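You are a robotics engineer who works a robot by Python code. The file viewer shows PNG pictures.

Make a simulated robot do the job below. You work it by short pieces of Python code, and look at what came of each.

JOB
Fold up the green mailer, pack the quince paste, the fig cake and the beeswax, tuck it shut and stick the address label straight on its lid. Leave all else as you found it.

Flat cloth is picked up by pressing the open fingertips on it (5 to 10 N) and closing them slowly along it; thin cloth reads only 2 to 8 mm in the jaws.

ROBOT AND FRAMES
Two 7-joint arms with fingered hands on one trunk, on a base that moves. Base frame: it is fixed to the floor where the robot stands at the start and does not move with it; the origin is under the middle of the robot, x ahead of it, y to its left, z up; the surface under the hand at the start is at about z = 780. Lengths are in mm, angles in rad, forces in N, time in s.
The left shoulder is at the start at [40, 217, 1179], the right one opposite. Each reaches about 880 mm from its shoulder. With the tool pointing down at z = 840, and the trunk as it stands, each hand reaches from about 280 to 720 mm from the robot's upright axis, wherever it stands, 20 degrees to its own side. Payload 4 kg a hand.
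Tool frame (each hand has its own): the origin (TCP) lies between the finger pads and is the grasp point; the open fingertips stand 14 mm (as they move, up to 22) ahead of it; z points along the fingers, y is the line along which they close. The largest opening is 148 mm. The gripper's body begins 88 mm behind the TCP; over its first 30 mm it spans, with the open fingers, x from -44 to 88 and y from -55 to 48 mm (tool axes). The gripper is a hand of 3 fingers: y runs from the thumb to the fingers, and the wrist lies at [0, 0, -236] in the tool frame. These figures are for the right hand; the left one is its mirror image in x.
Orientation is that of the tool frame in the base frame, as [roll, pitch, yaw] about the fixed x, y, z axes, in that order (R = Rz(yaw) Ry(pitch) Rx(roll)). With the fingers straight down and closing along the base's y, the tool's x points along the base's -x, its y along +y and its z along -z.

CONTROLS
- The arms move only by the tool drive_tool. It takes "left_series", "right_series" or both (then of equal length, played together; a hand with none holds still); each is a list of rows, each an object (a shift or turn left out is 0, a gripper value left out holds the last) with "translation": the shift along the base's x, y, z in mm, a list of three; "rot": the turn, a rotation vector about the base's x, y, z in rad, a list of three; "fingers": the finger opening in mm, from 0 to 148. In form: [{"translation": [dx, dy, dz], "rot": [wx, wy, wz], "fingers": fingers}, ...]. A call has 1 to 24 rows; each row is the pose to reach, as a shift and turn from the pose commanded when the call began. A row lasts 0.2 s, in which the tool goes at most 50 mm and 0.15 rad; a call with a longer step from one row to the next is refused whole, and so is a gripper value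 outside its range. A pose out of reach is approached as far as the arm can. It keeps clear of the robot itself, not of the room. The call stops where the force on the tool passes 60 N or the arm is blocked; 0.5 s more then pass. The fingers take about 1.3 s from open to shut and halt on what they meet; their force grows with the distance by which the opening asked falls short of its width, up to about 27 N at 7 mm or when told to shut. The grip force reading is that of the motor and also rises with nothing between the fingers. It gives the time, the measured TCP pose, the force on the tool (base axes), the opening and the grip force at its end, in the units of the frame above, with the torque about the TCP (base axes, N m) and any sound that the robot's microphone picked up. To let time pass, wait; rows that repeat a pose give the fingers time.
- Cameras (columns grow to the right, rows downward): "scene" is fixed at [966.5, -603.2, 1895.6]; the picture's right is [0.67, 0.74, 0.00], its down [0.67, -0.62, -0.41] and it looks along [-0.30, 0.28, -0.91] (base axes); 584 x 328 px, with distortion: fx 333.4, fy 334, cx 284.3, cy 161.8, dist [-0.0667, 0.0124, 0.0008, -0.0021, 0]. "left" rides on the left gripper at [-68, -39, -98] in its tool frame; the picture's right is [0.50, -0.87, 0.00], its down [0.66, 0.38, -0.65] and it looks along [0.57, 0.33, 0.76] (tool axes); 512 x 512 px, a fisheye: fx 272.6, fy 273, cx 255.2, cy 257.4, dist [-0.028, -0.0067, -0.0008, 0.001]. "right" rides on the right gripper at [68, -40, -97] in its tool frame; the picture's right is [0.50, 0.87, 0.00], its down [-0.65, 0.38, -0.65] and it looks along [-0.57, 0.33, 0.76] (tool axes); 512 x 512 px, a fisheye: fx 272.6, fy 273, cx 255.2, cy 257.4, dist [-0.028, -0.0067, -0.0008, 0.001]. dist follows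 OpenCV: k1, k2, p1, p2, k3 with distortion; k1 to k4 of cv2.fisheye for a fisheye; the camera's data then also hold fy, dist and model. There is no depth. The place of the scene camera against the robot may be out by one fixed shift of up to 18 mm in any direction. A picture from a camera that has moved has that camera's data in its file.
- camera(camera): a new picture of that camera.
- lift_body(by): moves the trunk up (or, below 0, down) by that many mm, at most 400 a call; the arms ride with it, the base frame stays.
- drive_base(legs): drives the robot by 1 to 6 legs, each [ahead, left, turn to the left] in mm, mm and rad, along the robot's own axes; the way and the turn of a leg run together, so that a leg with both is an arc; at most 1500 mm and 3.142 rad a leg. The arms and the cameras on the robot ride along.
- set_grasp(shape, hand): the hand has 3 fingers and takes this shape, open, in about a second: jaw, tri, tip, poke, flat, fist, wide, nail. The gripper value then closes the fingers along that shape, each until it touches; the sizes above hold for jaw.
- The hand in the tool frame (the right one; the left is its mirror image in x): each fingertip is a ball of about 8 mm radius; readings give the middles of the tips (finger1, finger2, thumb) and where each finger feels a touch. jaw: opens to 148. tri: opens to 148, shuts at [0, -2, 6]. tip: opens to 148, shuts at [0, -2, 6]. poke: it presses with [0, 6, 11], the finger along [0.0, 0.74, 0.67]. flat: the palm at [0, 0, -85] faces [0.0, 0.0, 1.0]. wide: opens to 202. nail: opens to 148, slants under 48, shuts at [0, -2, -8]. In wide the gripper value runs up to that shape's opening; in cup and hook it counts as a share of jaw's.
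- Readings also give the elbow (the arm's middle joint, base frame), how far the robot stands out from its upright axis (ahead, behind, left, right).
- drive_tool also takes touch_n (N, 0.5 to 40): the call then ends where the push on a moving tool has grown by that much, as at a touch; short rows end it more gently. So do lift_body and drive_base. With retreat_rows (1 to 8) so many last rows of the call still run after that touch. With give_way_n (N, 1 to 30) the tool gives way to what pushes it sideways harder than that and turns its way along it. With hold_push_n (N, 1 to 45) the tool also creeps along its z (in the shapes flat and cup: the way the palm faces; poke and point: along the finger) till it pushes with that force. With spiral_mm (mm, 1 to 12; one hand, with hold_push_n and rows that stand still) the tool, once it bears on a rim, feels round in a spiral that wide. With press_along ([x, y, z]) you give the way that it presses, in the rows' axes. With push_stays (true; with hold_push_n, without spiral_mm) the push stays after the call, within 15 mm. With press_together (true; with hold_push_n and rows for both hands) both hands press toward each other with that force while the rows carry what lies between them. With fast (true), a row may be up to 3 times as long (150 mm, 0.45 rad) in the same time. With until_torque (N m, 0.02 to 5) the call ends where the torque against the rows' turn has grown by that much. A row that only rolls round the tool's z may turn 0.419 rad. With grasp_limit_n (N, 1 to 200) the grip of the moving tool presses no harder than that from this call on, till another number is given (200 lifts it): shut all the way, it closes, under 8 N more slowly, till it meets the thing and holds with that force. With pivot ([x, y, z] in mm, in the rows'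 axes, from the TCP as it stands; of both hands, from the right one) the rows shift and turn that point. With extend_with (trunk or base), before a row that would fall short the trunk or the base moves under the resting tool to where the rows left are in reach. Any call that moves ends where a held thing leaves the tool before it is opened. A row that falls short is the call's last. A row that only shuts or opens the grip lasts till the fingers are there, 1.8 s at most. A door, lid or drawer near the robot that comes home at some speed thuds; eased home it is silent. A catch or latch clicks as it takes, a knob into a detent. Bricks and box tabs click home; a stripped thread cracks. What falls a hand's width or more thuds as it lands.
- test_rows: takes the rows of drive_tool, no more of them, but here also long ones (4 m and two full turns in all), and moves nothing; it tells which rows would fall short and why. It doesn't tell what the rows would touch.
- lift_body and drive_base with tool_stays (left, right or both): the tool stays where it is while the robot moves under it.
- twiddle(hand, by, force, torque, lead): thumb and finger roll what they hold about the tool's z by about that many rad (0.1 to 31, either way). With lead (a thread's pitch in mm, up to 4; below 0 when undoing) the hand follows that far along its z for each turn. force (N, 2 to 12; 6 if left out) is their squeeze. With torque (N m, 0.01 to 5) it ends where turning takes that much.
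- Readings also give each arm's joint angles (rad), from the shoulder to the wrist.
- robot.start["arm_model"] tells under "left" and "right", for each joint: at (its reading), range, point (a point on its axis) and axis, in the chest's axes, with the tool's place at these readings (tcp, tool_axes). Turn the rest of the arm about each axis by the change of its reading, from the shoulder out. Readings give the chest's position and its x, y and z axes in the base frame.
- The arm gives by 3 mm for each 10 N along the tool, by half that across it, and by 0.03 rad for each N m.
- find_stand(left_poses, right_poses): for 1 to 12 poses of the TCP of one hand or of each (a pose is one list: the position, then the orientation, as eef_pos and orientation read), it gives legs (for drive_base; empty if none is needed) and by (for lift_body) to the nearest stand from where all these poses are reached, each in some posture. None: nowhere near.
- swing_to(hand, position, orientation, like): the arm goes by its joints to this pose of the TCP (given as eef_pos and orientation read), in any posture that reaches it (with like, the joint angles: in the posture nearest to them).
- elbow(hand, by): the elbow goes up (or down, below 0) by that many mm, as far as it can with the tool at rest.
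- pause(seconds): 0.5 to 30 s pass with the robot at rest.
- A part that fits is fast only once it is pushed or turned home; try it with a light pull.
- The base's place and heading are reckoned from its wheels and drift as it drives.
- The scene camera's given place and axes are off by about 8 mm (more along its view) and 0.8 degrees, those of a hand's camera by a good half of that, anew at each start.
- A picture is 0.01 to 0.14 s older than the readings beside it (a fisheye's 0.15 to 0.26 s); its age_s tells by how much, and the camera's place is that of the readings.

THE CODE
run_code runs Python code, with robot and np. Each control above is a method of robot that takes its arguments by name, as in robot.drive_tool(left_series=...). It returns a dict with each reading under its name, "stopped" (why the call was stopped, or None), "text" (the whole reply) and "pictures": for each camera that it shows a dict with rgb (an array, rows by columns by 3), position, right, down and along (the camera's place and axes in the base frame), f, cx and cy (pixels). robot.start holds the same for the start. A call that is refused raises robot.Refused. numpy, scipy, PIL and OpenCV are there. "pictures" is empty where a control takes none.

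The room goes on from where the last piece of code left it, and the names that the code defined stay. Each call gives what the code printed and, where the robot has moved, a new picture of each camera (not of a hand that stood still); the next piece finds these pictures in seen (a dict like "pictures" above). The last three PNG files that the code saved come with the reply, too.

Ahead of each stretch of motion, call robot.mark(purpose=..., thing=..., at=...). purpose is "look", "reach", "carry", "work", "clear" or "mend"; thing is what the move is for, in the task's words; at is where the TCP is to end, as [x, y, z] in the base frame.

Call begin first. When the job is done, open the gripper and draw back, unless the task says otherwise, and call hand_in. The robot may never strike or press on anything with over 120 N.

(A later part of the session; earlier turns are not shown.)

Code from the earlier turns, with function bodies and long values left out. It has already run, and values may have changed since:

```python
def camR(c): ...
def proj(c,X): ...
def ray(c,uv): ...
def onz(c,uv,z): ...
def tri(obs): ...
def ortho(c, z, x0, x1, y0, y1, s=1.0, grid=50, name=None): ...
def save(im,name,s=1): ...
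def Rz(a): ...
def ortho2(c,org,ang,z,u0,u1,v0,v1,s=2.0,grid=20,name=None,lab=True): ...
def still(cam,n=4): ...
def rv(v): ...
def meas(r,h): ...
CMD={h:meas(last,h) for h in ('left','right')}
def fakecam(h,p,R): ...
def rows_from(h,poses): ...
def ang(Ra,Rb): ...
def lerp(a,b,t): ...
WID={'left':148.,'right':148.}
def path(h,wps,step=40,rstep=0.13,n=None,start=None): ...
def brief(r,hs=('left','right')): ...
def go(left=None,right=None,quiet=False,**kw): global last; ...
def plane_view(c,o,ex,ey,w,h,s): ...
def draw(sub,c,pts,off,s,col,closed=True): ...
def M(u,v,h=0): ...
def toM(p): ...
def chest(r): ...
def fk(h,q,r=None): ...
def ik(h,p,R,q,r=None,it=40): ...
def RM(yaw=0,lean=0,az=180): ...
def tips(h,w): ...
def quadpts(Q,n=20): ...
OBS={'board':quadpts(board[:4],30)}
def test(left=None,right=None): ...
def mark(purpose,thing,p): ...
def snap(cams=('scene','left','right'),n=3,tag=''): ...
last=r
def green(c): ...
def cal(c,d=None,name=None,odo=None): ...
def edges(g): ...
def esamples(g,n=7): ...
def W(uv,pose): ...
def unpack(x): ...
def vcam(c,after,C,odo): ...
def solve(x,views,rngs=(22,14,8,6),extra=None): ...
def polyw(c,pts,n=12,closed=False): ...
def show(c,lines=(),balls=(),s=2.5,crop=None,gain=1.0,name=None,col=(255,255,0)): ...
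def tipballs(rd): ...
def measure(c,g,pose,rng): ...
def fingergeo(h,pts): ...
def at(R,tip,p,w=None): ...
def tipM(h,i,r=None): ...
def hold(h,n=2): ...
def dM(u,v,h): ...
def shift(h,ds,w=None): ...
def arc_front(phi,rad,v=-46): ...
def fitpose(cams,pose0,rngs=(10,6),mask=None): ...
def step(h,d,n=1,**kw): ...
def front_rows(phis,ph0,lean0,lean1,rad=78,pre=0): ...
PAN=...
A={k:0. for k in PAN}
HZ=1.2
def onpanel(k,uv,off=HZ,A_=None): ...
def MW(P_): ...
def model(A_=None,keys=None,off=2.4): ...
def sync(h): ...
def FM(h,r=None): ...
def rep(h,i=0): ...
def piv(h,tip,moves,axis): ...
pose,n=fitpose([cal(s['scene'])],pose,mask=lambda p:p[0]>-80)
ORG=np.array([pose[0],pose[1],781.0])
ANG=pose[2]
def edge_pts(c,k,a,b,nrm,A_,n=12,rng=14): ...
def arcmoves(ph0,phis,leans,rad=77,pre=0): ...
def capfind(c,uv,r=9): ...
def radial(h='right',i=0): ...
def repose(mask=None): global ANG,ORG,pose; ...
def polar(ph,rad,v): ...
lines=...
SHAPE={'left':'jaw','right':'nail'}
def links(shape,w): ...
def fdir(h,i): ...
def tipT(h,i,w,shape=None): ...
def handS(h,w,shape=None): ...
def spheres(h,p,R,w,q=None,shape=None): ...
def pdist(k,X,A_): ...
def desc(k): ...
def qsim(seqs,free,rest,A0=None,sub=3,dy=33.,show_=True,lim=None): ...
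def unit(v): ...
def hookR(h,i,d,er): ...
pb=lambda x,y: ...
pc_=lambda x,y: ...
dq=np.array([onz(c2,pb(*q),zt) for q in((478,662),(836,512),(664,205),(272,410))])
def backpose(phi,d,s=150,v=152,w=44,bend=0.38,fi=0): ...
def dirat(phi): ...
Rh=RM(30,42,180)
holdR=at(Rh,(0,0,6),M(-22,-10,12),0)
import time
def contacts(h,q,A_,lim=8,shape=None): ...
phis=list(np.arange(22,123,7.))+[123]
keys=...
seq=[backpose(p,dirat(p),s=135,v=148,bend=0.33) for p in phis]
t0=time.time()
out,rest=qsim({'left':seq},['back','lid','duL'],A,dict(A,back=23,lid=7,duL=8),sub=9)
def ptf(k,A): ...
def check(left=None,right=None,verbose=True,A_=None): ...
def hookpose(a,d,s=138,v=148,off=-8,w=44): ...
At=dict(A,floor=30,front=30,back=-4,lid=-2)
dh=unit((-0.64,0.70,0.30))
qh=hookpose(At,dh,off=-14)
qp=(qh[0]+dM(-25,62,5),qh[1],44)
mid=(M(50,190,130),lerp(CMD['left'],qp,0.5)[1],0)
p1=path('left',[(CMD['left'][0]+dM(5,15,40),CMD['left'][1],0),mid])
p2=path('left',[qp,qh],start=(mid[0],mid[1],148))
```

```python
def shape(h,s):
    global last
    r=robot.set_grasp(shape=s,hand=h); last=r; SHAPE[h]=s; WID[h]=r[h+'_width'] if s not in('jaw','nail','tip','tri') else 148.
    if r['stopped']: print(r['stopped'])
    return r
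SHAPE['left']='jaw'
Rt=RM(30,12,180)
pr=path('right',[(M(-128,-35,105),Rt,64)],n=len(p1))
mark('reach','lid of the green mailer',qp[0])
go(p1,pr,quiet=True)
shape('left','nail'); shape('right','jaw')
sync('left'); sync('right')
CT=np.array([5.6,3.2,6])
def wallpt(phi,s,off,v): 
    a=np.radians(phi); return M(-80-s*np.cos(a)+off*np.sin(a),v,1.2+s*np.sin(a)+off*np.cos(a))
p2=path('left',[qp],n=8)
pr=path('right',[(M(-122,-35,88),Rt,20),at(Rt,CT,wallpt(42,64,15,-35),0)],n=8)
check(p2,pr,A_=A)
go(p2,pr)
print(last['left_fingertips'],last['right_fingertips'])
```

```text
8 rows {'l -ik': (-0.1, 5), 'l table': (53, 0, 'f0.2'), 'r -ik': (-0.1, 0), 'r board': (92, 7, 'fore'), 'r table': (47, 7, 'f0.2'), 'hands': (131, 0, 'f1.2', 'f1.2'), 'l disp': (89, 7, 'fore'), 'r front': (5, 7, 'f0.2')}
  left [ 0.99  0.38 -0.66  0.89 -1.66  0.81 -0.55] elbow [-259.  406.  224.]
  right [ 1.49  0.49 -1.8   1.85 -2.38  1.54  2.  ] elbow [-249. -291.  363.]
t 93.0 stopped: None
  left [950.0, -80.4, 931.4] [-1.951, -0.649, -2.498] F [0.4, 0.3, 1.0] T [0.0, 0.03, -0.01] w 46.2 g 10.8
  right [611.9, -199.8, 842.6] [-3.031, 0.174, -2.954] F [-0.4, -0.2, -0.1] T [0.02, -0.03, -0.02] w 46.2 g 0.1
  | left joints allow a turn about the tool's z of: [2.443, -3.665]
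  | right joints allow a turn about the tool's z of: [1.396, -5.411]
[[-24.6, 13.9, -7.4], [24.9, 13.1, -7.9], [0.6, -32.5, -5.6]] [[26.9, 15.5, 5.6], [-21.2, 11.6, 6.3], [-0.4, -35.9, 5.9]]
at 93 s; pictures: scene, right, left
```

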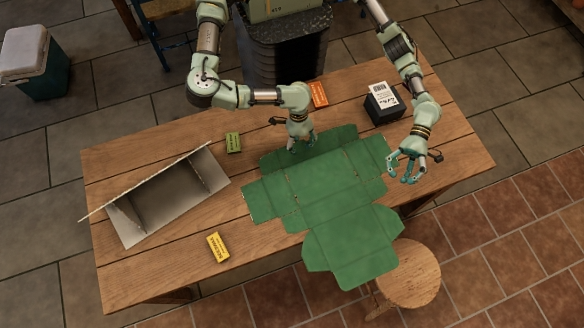

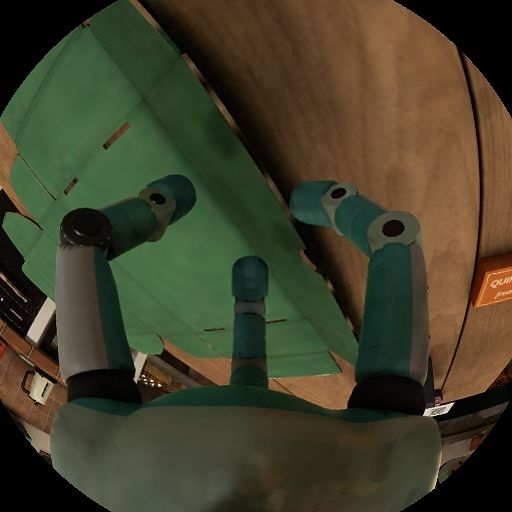

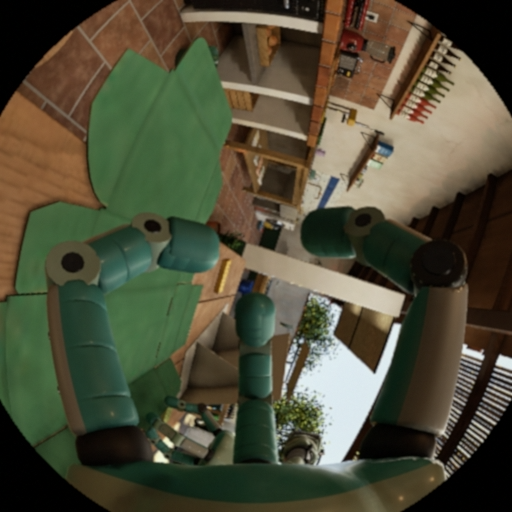

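```python
r=robot.pause(seconds=0.5); last=r; brief(r); print(r['right_fingertips'],[tipM('right',i) for i in range(3)],r['left_fingertips'])
s=snap(tag='pre tip')
show(cal(s['right']),model(keys=['front','floor']),tipballs(s['read']),name='a.png',gain=1.6);
```

```text
t 95.4 stopped: None
  left [950.1, -80.3, 931.2] [-1.954, -0.649, -2.494] F [0.3, 0.9, -0.6] T [0.03, -0.01, 0.02] w 46.7 g 0.0
  right [612.0, -199.9, 842.9] [-3.034, 0.176, -2.954] F [0.8, -0.3, 0.6] T [0.01, -0.08, -0.11] w 3.4 g 25.5
  | left_mean force: [-0.11, 0.36, 0.14]
  | right_mean force: [-0.33, 0.02, 0.09]
  | right_touch: [[12.5, 6.8, 9.5], -, -]
[[15.1, 7.8, 2.1], [-0.4, 6.4, 3.7], [-0.5, -4.0, 5.1]] [array([-126.42,  -35.41,   56.38]), array([-112.21,  -28.97,   57.67]), array([-106.82,  -37.97,   57.42])] [[-26.1, 14.8, -8.2], [26.0, 14.9, -8.2], [-0.2, -30.1, -8.2]]
at 95 s; pictures: scene, right, a.png
```

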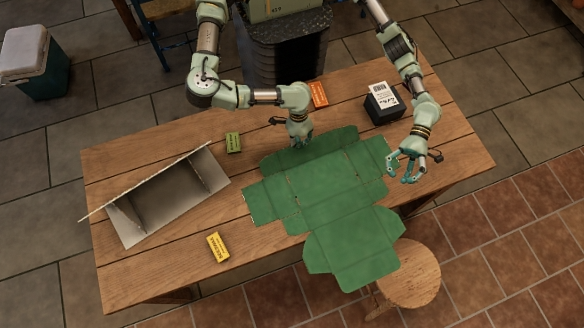

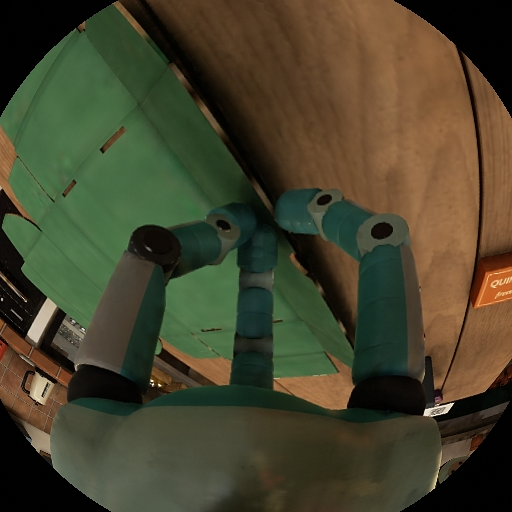

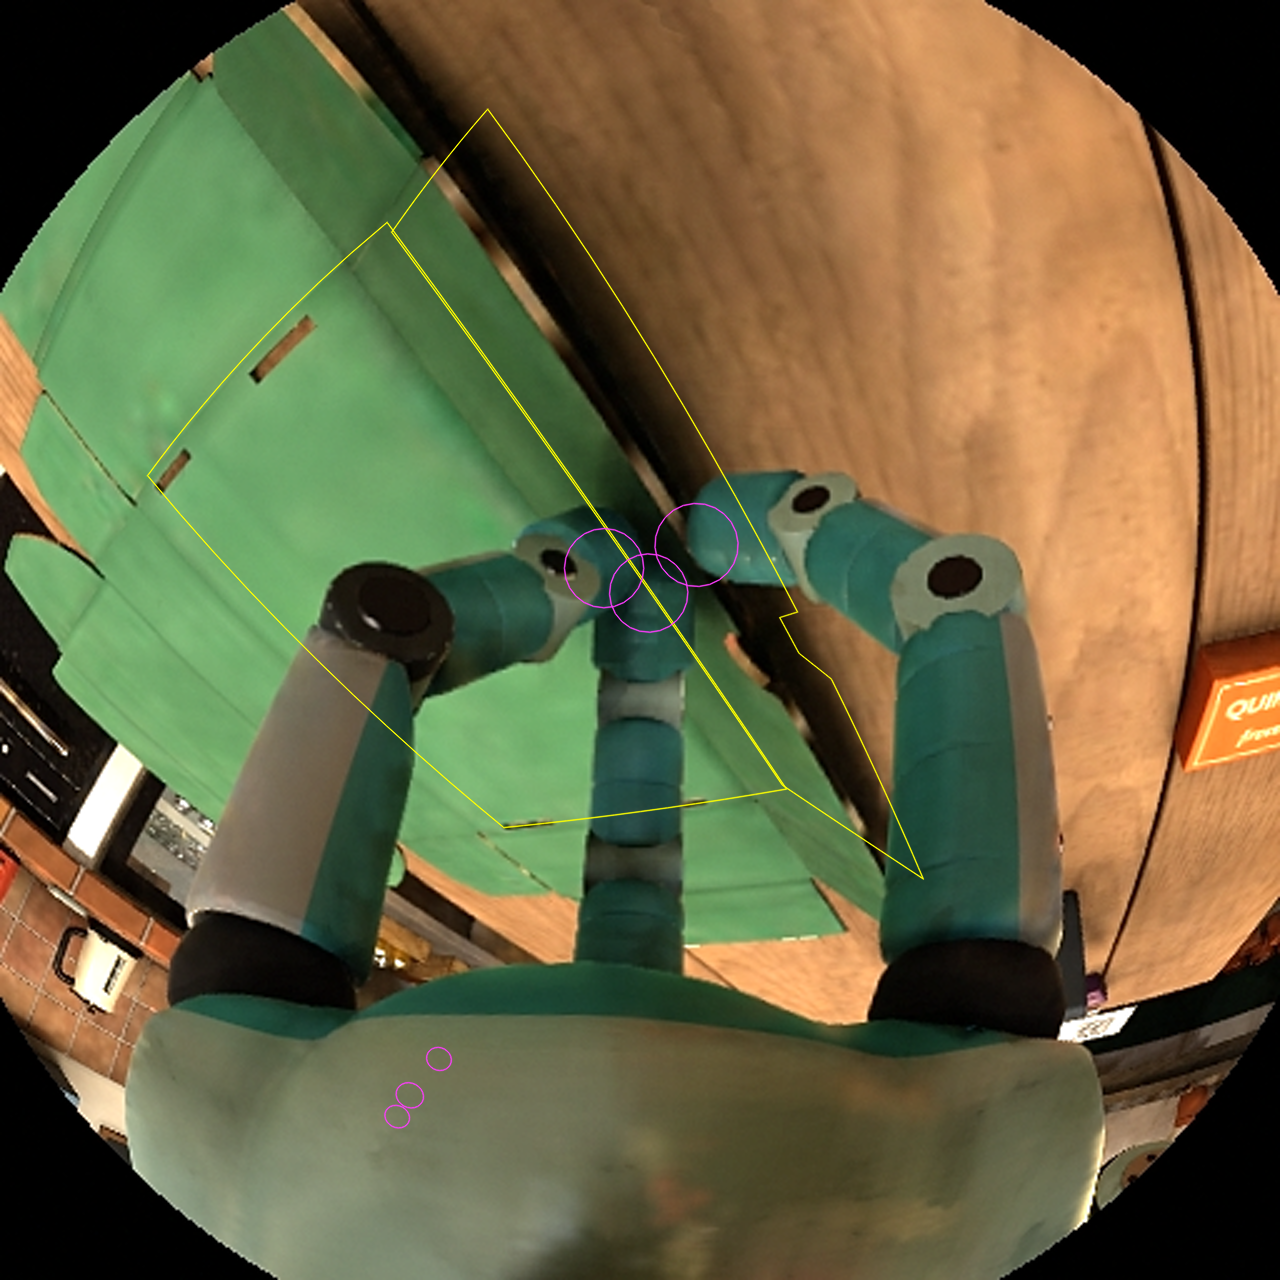

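```python
pose[:2]+=dM(18,0,0)[:2]
s=snap(['scene']); pose,n=fitpose([cal(s['scene'])],pose,rngs=(20,12,8),mask=lambda p:p[0]>-80); print(toM(np.r_[pose[:2],781])[:2],np.degrees(pose[2]-ANG),n)
ORG0,ANG0=ORG.copy(),ANG
ORG=np.array([pose[0],pose[1],781.0]); ANG=pose[2]
sync('right'); WID['right']=0
mark('mend','front wall of the green mailer',CMD['right'][0]+dM(12,0,10))
go(right=shift('right',[(-1,0,8),(3,0,12),(9,0,11),(9,0,11)]),quiet=True); rep('right'); print(last['right_fingertips'],last['right_width'])
repose(lambda p:p[0]>-80); print([tipM('right',i) for i in range(3)], toM(ORG0), toM(dq).round())
s=snap(['right'])
show(cal(s['right']),model(keys=['front','floor']),tipballs(s['read']),name='a.png',gain=1.6);
```

```text
[17.11  0.82] 0.5015864440109292 [135]
None tip [-133.06  -35.16   68.08] [13.7, 7.2, 2.5] F [ 0.06 -0.19  0.1 ] touch [[10.2, 8.2, 9.9], None, None] [array([-129.02,  -32.65,   61.34])] []
[[13.7, 7.2, 2.5], [2.1, 5.8, 5.5], [-0.6, -3.4, 5.5]] 2.3
blank moved [1.13 3.37] 1.63 [136]
[array([-135.23,  -34.7 ,   68.08]), array([-123.91,  -30.63,   67.33]), array([-117.42,  -37.53,   68.79])] [-18.36  -3.52   0.  ] [[-202.  408.   74.]
 [-212.  291.   74.]
 [-106.  282.   74.]
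 [ -97.  398.   74.]]
at 97 s; pictures: scene, right, a.png
```

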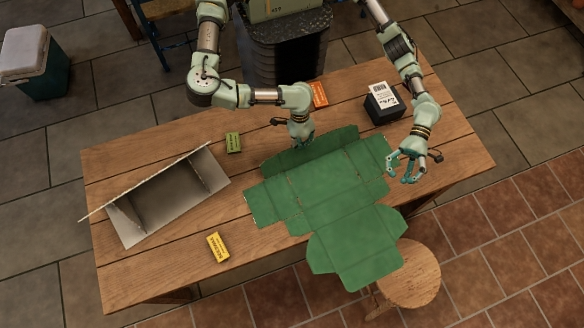

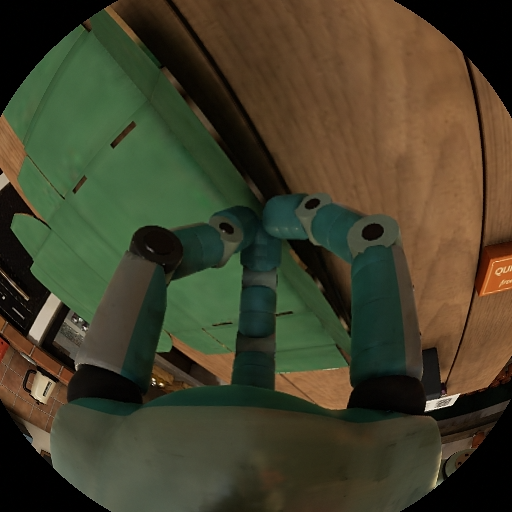

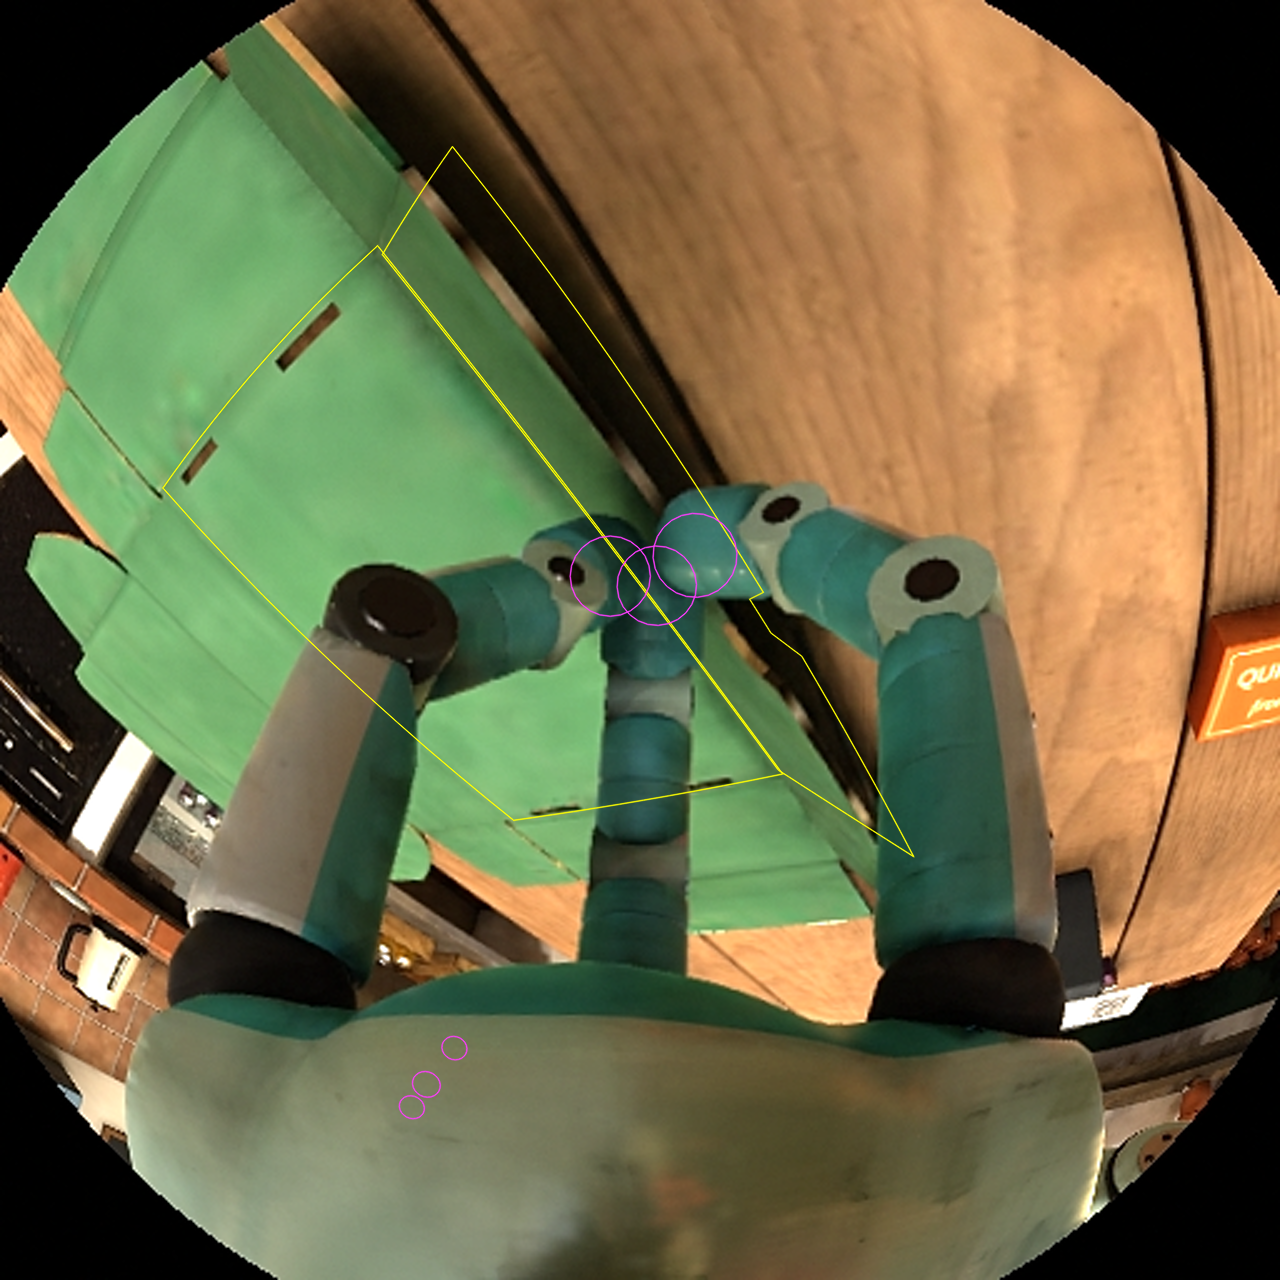

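```python
sync('right')
Rt=RM(30,0,180); F2=np.array([-0.866*11.5,-0.5*11.5,6])  # middle of the two front fingertips at opening 30
rows=[(CMD['right'][0]+dM(0,0,-4),CMD['right'][1],20),(CMD['right'][0]+dM(0,0,-4),CMD['right'][1],30)]
rows+=path('right',[at(Rt,F2,wallpt(42,63,17,-35),30)],n=3,start=rows[-1])
mark('mend','front wall of the green mailer',rows[-1][0])
go(right=rows,quiet=True); rep('right'); print(last['right_fingertips'],last['right_width'])
repose(lambda p:p[0]>-80); print([tipM('right',i) for i in range(3)],np.degrees(ANG))
s=snap(['right'])
show(cal(s['right']),model(keys=['front','floor']),tipballs(s['read']),name='a.png',gain=1.6);
```

```text
None tip [-149.8   -35.54   55.8 ] [19.6, 11.7, 5.7] F [-0.09  0.29  0.1 ] touch None [] []
[[19.6, 11.7, 5.7], [-19.5, 10.8, 6.3], [0.1, -22.7, 5.8]] 30.7
blank moved [3.07 0.19] 0.15 [136]
[array([-152.97,  -35.33,   55.8 ]), array([-118.72,  -16.43,   55.28]), array([-118.8 ,  -55.24,   55.62])] -17.11337479370726
at 99 s; pictures: scene, right, a.png
```

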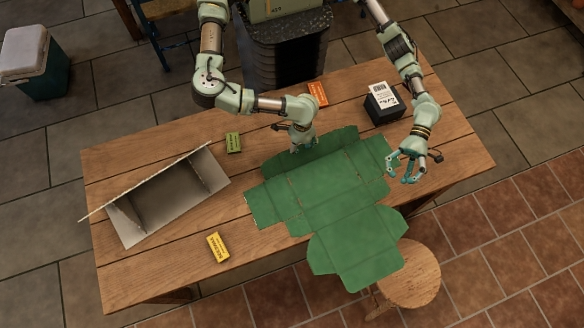

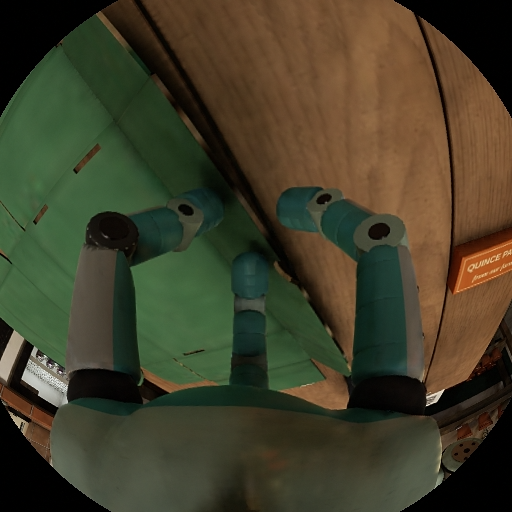

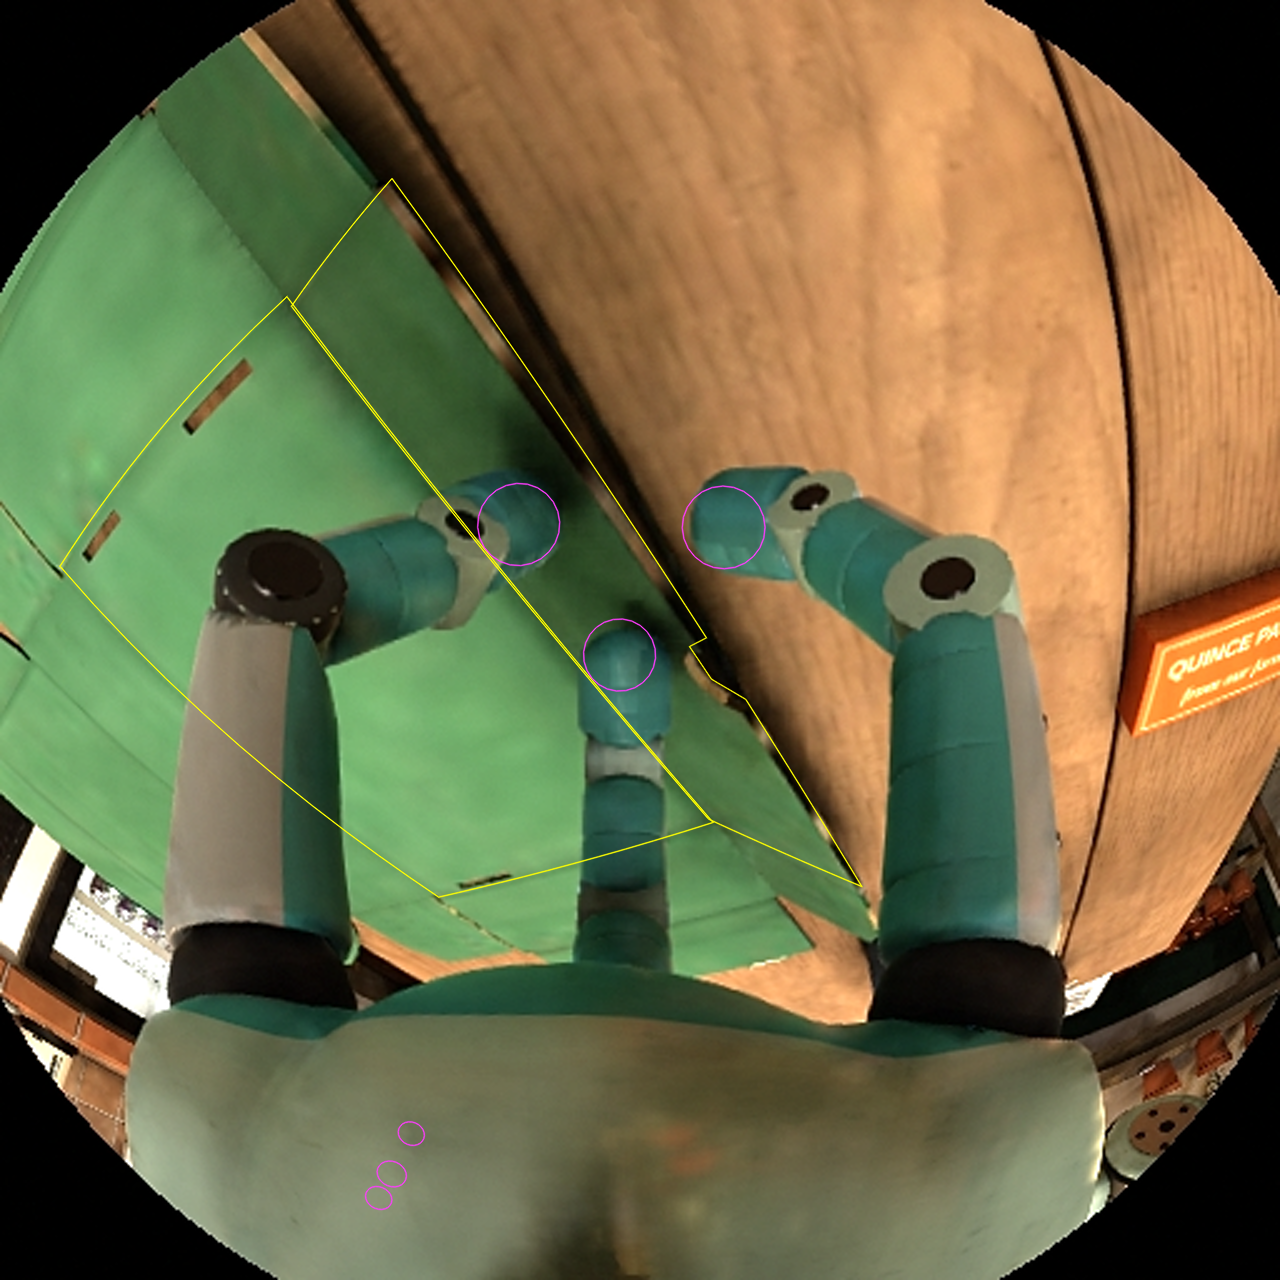

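```python
sync('right')
for tau in (0,10,20,30): print(tau,contacts('left',(*CMD['left'],44),dict(A,floor=tau,back=-4 if tau else 0,lid=-2 if tau else 0),40))
R0_=CMD['right'][1]
rows=[at(R0_,F2,wallpt(ph,64-6*(43-ph)/43,9.2,-36),30) for ph in (43,36,28,20,12,5,0)]
q=rows[-1]; pf=q[0]+q[1]@F2
ANGt=np.radians(-21.5); ORGt=ORG0+Rz(ANG0)@np.array([-18,-3,0.])
pt=ORGt+Rz(ANGt)@toM(pf)
end=at(Rz(ANGt-ANG)@R0_,F2,pt-[0,0,1.0],30); print(toM(pf),toM(pt))
rows2=path('right',[end],n=5,start=(q[0]-[0,0,1.0],q[1],30))
mark('work','press the front wall to tip the green mailer',end[0])
go(right=rows+[rows[-1]],quiet=True); rep('right',1)
print(last['right_wrist_force'])
s=snap(tag='tipped')
At=dict(A,floor=30,front=30,back=-4,lid=-2)
show(cal(s['scene']),model(At),tipballs(s['read']),name='a.png',gain=1.3,s=5,crop=(200,80,460,328));
show(cal(s['left']),model(At),tipballs(s['read']),name='b.png',gain=1.3);
```

```text
0 []
10 []
20 ['beL~f0.1 37']
30 ['beL~f0.1 28', 'duL~f0.2 27']
[-138.   -36.    10.4] [-179.89  -31.28   10.4 ]
None tip [-138.76  -16.09   11.34] [-19.2, 11.6, 6.1] F [ 0.82 -0.27  2.2 ] touch [None, [-18.2, 11.0, 16.4], None] [array([-139.3 ,  -17.06,    1.03])] []
[0.7, -0.5, 2.2]
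at 101 s; pictures: scene, right, a.png, b.png
```

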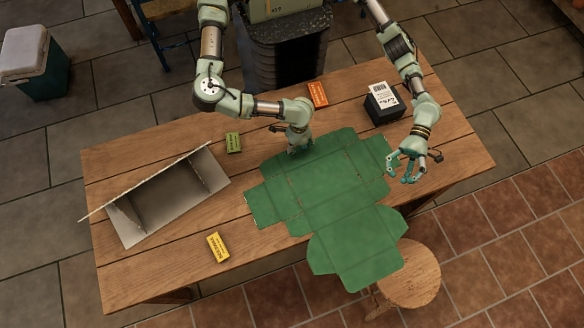

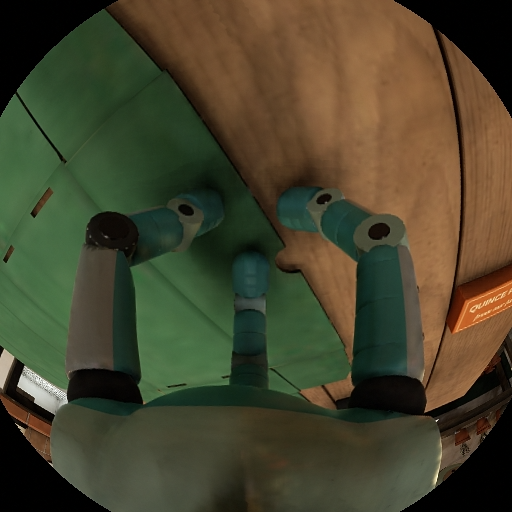

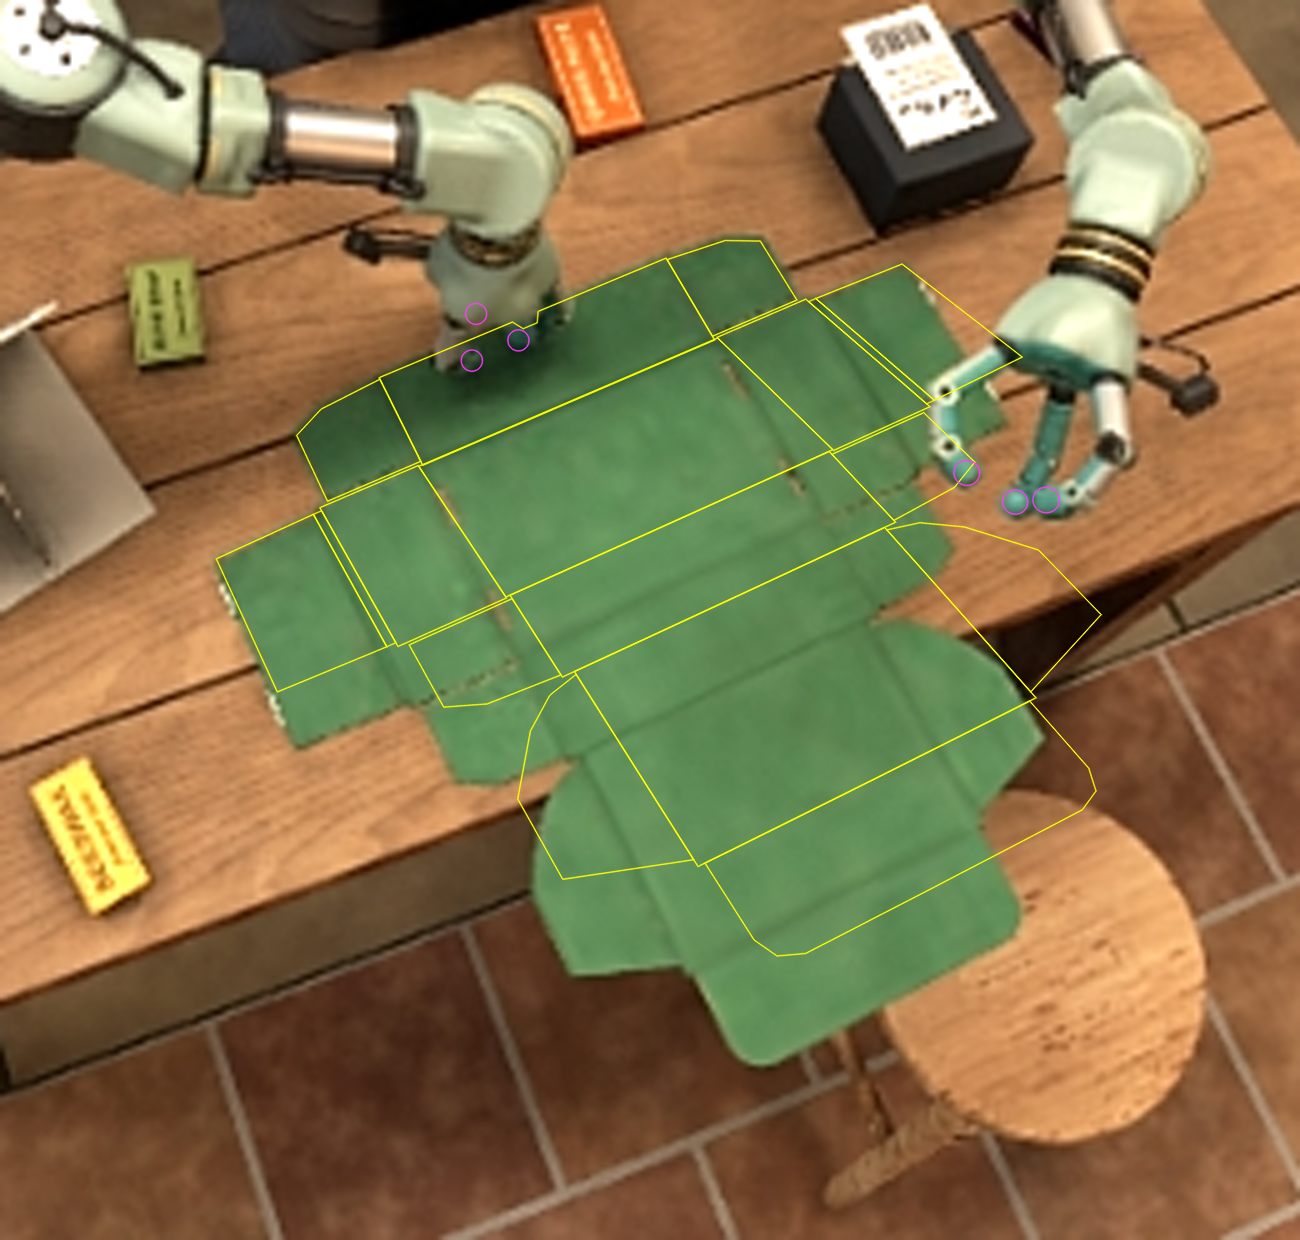

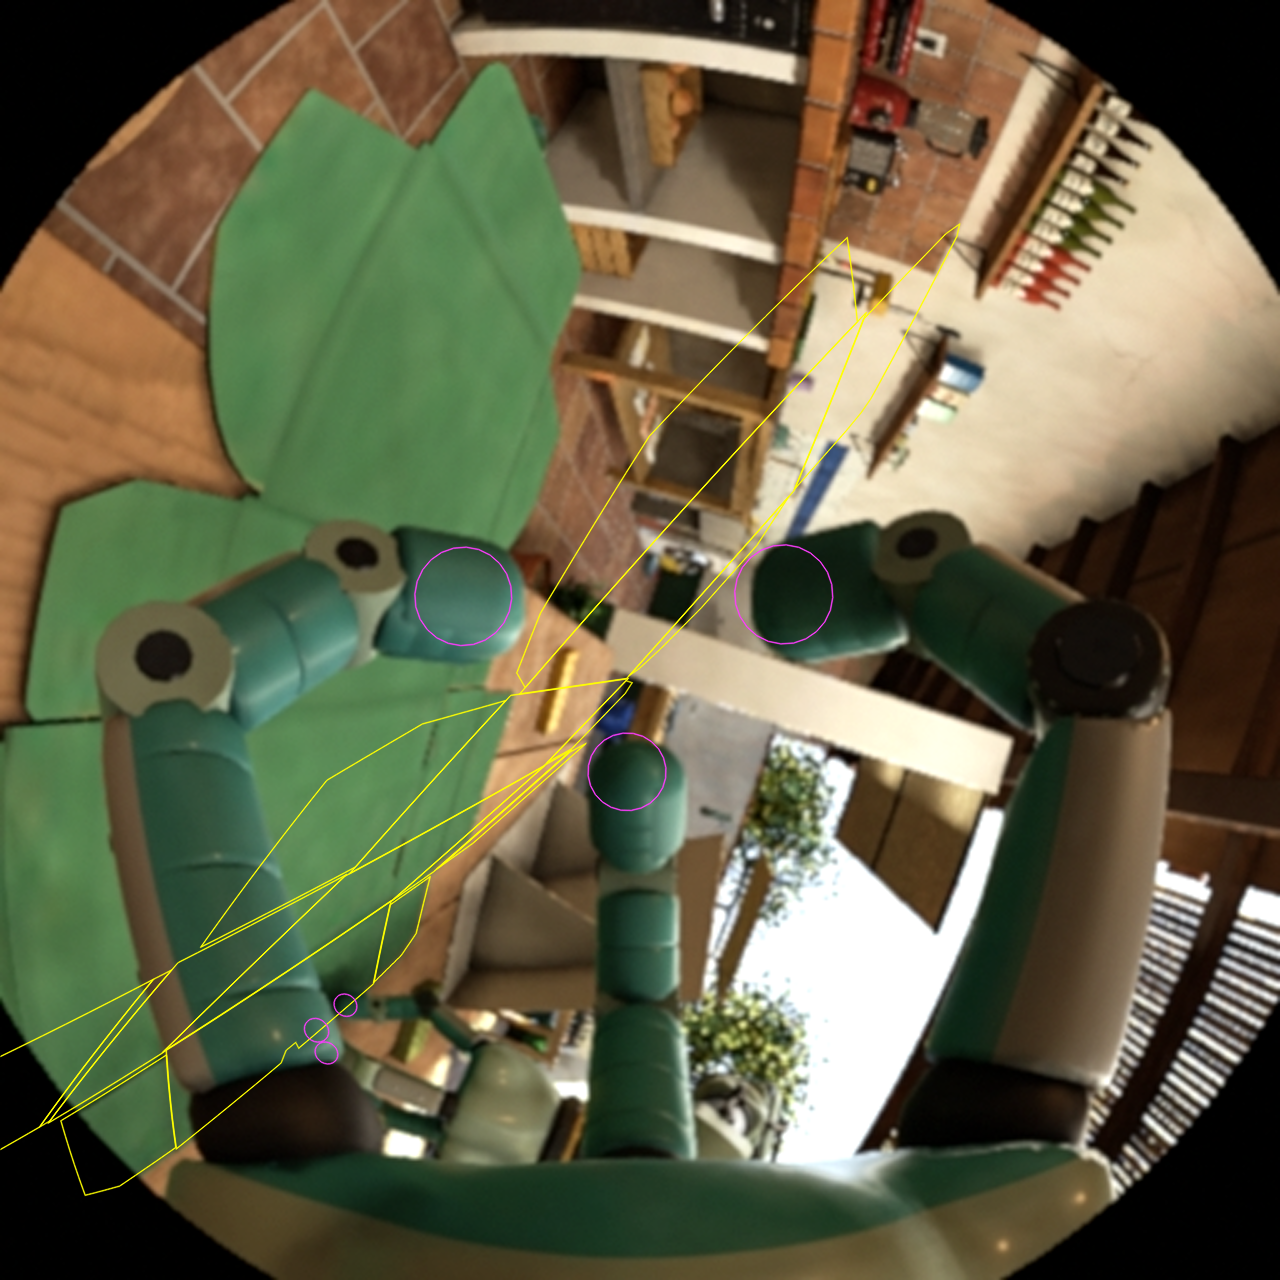

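```python
sync('right'); p,R=CMD['right']
pf=p+R@F2; pt=ORGt+Rz(ANGt)@toM(pf)
end=at(Rz(ANGt-ANG)@R,F2,pt,30)
rows=hold('right',2)+path('right',[end],n=5)
mark('carry','green mailer',end[0])
go(right=rows,hold_push_n=7,press_along=[0,0,-1],quiet=True); rep('right',1)
pose=np.array([ORGt[0],ORGt[1],ANGt,pose[3]])
s=snap(['scene']); pose,n=fitpose([cal(s['scene'])],pose,rngs=(22,14,8)); ORG=np.array([pose[0],pose[1],781.0]); ANG=pose[2]
print(toM(ORGt),np.degrees(ANG),n,toM(dq).round(),[tipM('right',i) for i in range(3)])
sync('right'); R0_=CMD['right'][1]; v0=toM(CMD['right'][0])[1]
rows=[at(R0_,F2,wallpt(ph,58,9.2,v0),30) for ph in (8,20,34,48)]+[at(R0_,F2,M(-112,v0,72),30)]
mark('clear','front wall of the green mailer',rows[-1][0])
go(right=rows,quiet=True); rep('right',1)
s=snap(tag='front released 2')
lines=model(keys=['floor'])
for a in (20,30,40): lines+=model(dict(A,front=a),['front','feL','feR'])
show(cal(s['right']),lines,tipballs(s['read']),name='a.png',gain=1.6);
```

```text
None tip [-177.96  -10.83    7.88] [-19.2, 11.6, 6.1] F [0.92 0.07 3.  ] touch [[19.4, 9.8, 15.4], None, [1.4, -25.4, 15.0]] [array([-211.94,  -29.17,   -1.57]), array([-180.46,  -53.09,   -1.12])] []
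[144.58  -7.14   0.  ] -20.323970529140983 [23] [[-43. 397.  74.]
 [-46. 280.  74.]
 [ 60. 276.  74.]
 [ 63. 393.  74.]] [array([-27.37, -38.45,   8.13]), array([  6.64, -19.79,   7.88]), array([  6.32, -59.14,   8.09])]
Traceback (most recent call last):
  File "code55", line 14, in <module>
    go(right=rows,quiet=True); rep('right',1)
    ~~^^^^^^^^^^^^^^^^^^^^^^^
  File "code5", line 38, in go
    r=robot.drive_tool(**args,**kw); last=r
Refused: row 1 steps farther than a row can; nothing moved
at 103 s; pictures: scene, right
```

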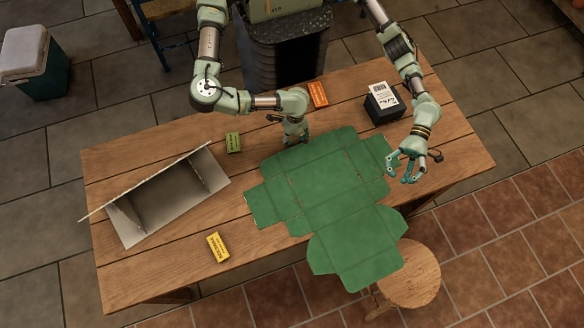

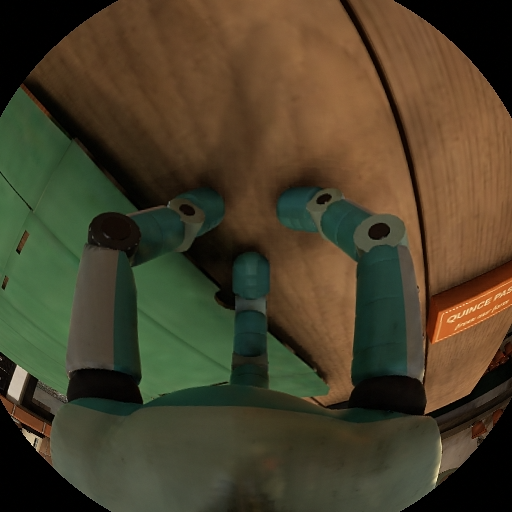

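```python
ANG=np.radians(-17.11); ORG=ORG0+Rz(ANG)@np.array([21.4,3.7,0]); pose=np.array([ORG[0],ORG[1],ANG,783.8])
repose(lambda p:p[0]>-80); print(ORG,np.degrees(ANG),[tipM('right',i) for i in range(3)])
s=snap(tag='front released 2')
lines=model(keys=['floor'])
for a in (0,10,20,30): lines+=model(dict(A,front=a),['front','feL','feR'])
show(cal(s['right']),lines,tipballs(s['read']),name='a.png',gain=1.6);
show(cal(s['scene']),model(dict(A,front=15)),tipballs(s['read']),name='b.png',gain=1.3,s=5,crop=(200,80,460,328));
```

```text
blank moved [-0.38 -0.02] -0.11 [136]
[ 748.67 -206.42  781.  ] -17.216930279779152 [array([-212.51,  -27.98,    8.13]), array([-177.53,  -11.19,    7.88]), array([-179.99,  -50.47,    8.09])]
at 103 s; pictures: a.png, b.png
```

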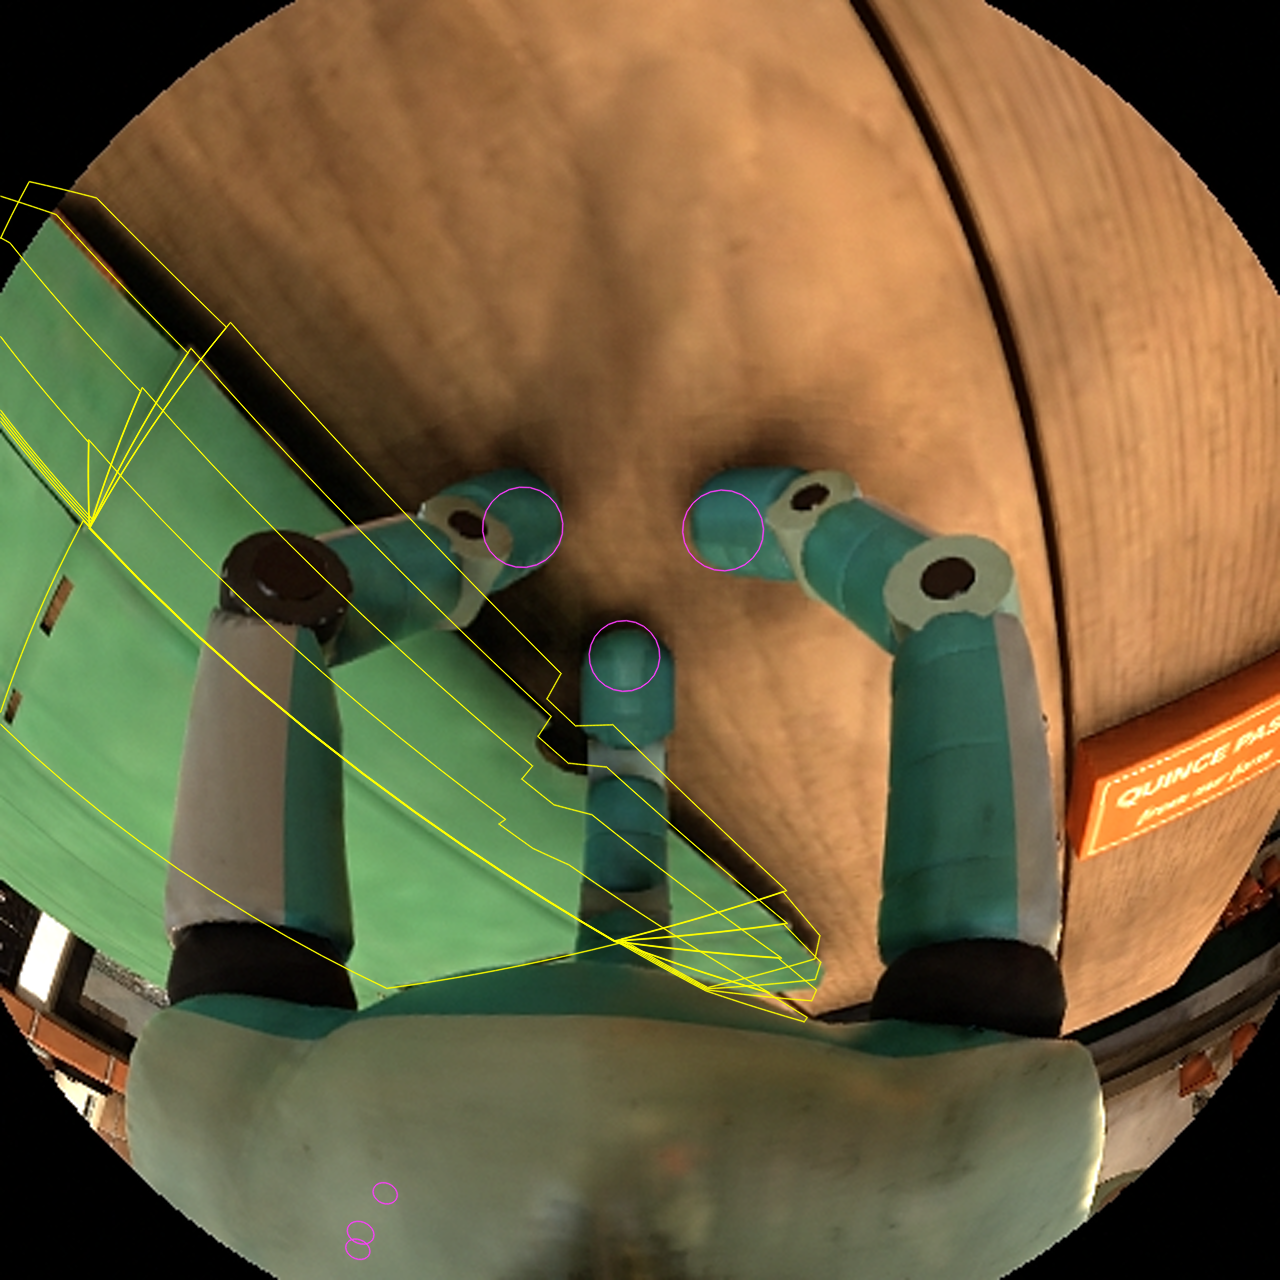

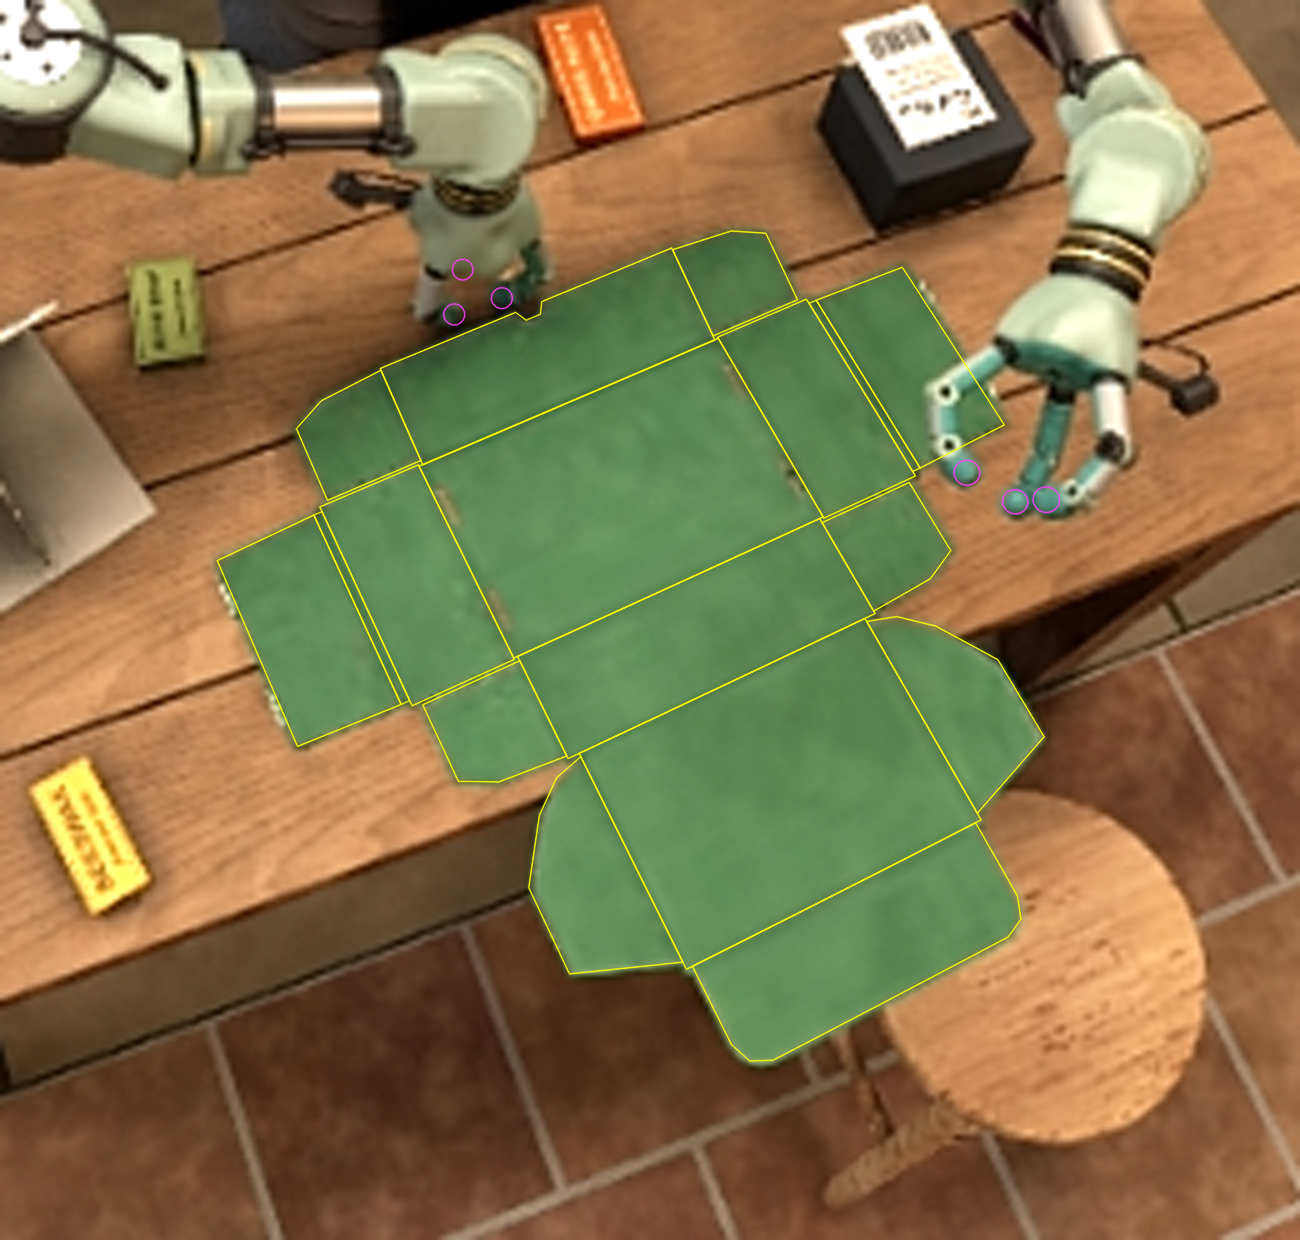

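```python
A['front']=12.
sync('right'); WID['right']=30
Rh=RM(30,45,180); CT=np.array([5.6,3.2,6])
rows=path('right',[(M(-180,-28,40),RM(30,8,180),8),(M(-110,-22,50),RM(30,27,180),0),at(Rh,CT,M(-20,-20,15),0)],step=32)
check(None,rows,A_=A); test(None,rows)
mark('reach','floor of the green mailer',rows[-1][0])
go(right=rows+[rows[-1]],quiet=True); rep('right'); print(last['right_width'],last['right_fingertips'])
mark('carry','green mailer',rows[-1][0]+dM(-22,0,-5))
go(right=shift('right',[(0,0,-4),(0,0,-5),(0,0,-5),(0,0,-5)]),hold_push_n=12,press_along=[0,0,-1],push_stays=True,quiet=True); rep('right')
```

```text
7 rows {'r -ik': (-31.0, 6), 'r board': (79, 4, 'fore'), 'r table': (7, 6, 'f0.2'), 'hands': (200, 6, 'f1.0', 'f1.0'), 'r front': (11, 1, 'f1.2'), 'r floor': (5, 6, 'f0.2')}
  right [ 1.67  0.17 -2.48  1.7  -2.84  1.05  2.98] elbow [-245. -185.  408.]
right hand would fall short: row 7 (row 7: joint 5, 7 at its end (1 is at the shoulder); short by 9.0 mm and 0.052 rad; another posture of the arm reaches the last pose; with extend_with the robot looks for a place from which the rows are in reach)
right fingertips at the last pose, as now bent (base frame): [[711.0, -216.0, 784.0], [741.0, -204.0, 808.0], [729.0, -242.0, 808.0]]
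None tip [-36.11 -18.42  19.27] [4.6, 4.1, 6.2] F [ 0.51  0.05 -0.4 ] touch None [] []
0.0 [[4.6, 4.1, 6.2], [-4.8, 3.8, 6.2], [-0.2, -5.2, 6.4]]
None tip [-36.27 -19.15   9.23] [5.3, 3.3, 5.8] F [-2.14 -0.87 11.2 ] touch [[24.5, 13.9, -2.2], None, None] [array([-58.1 , -19.63,   0.96])] []
at 106 s; pictures: scene, right
```

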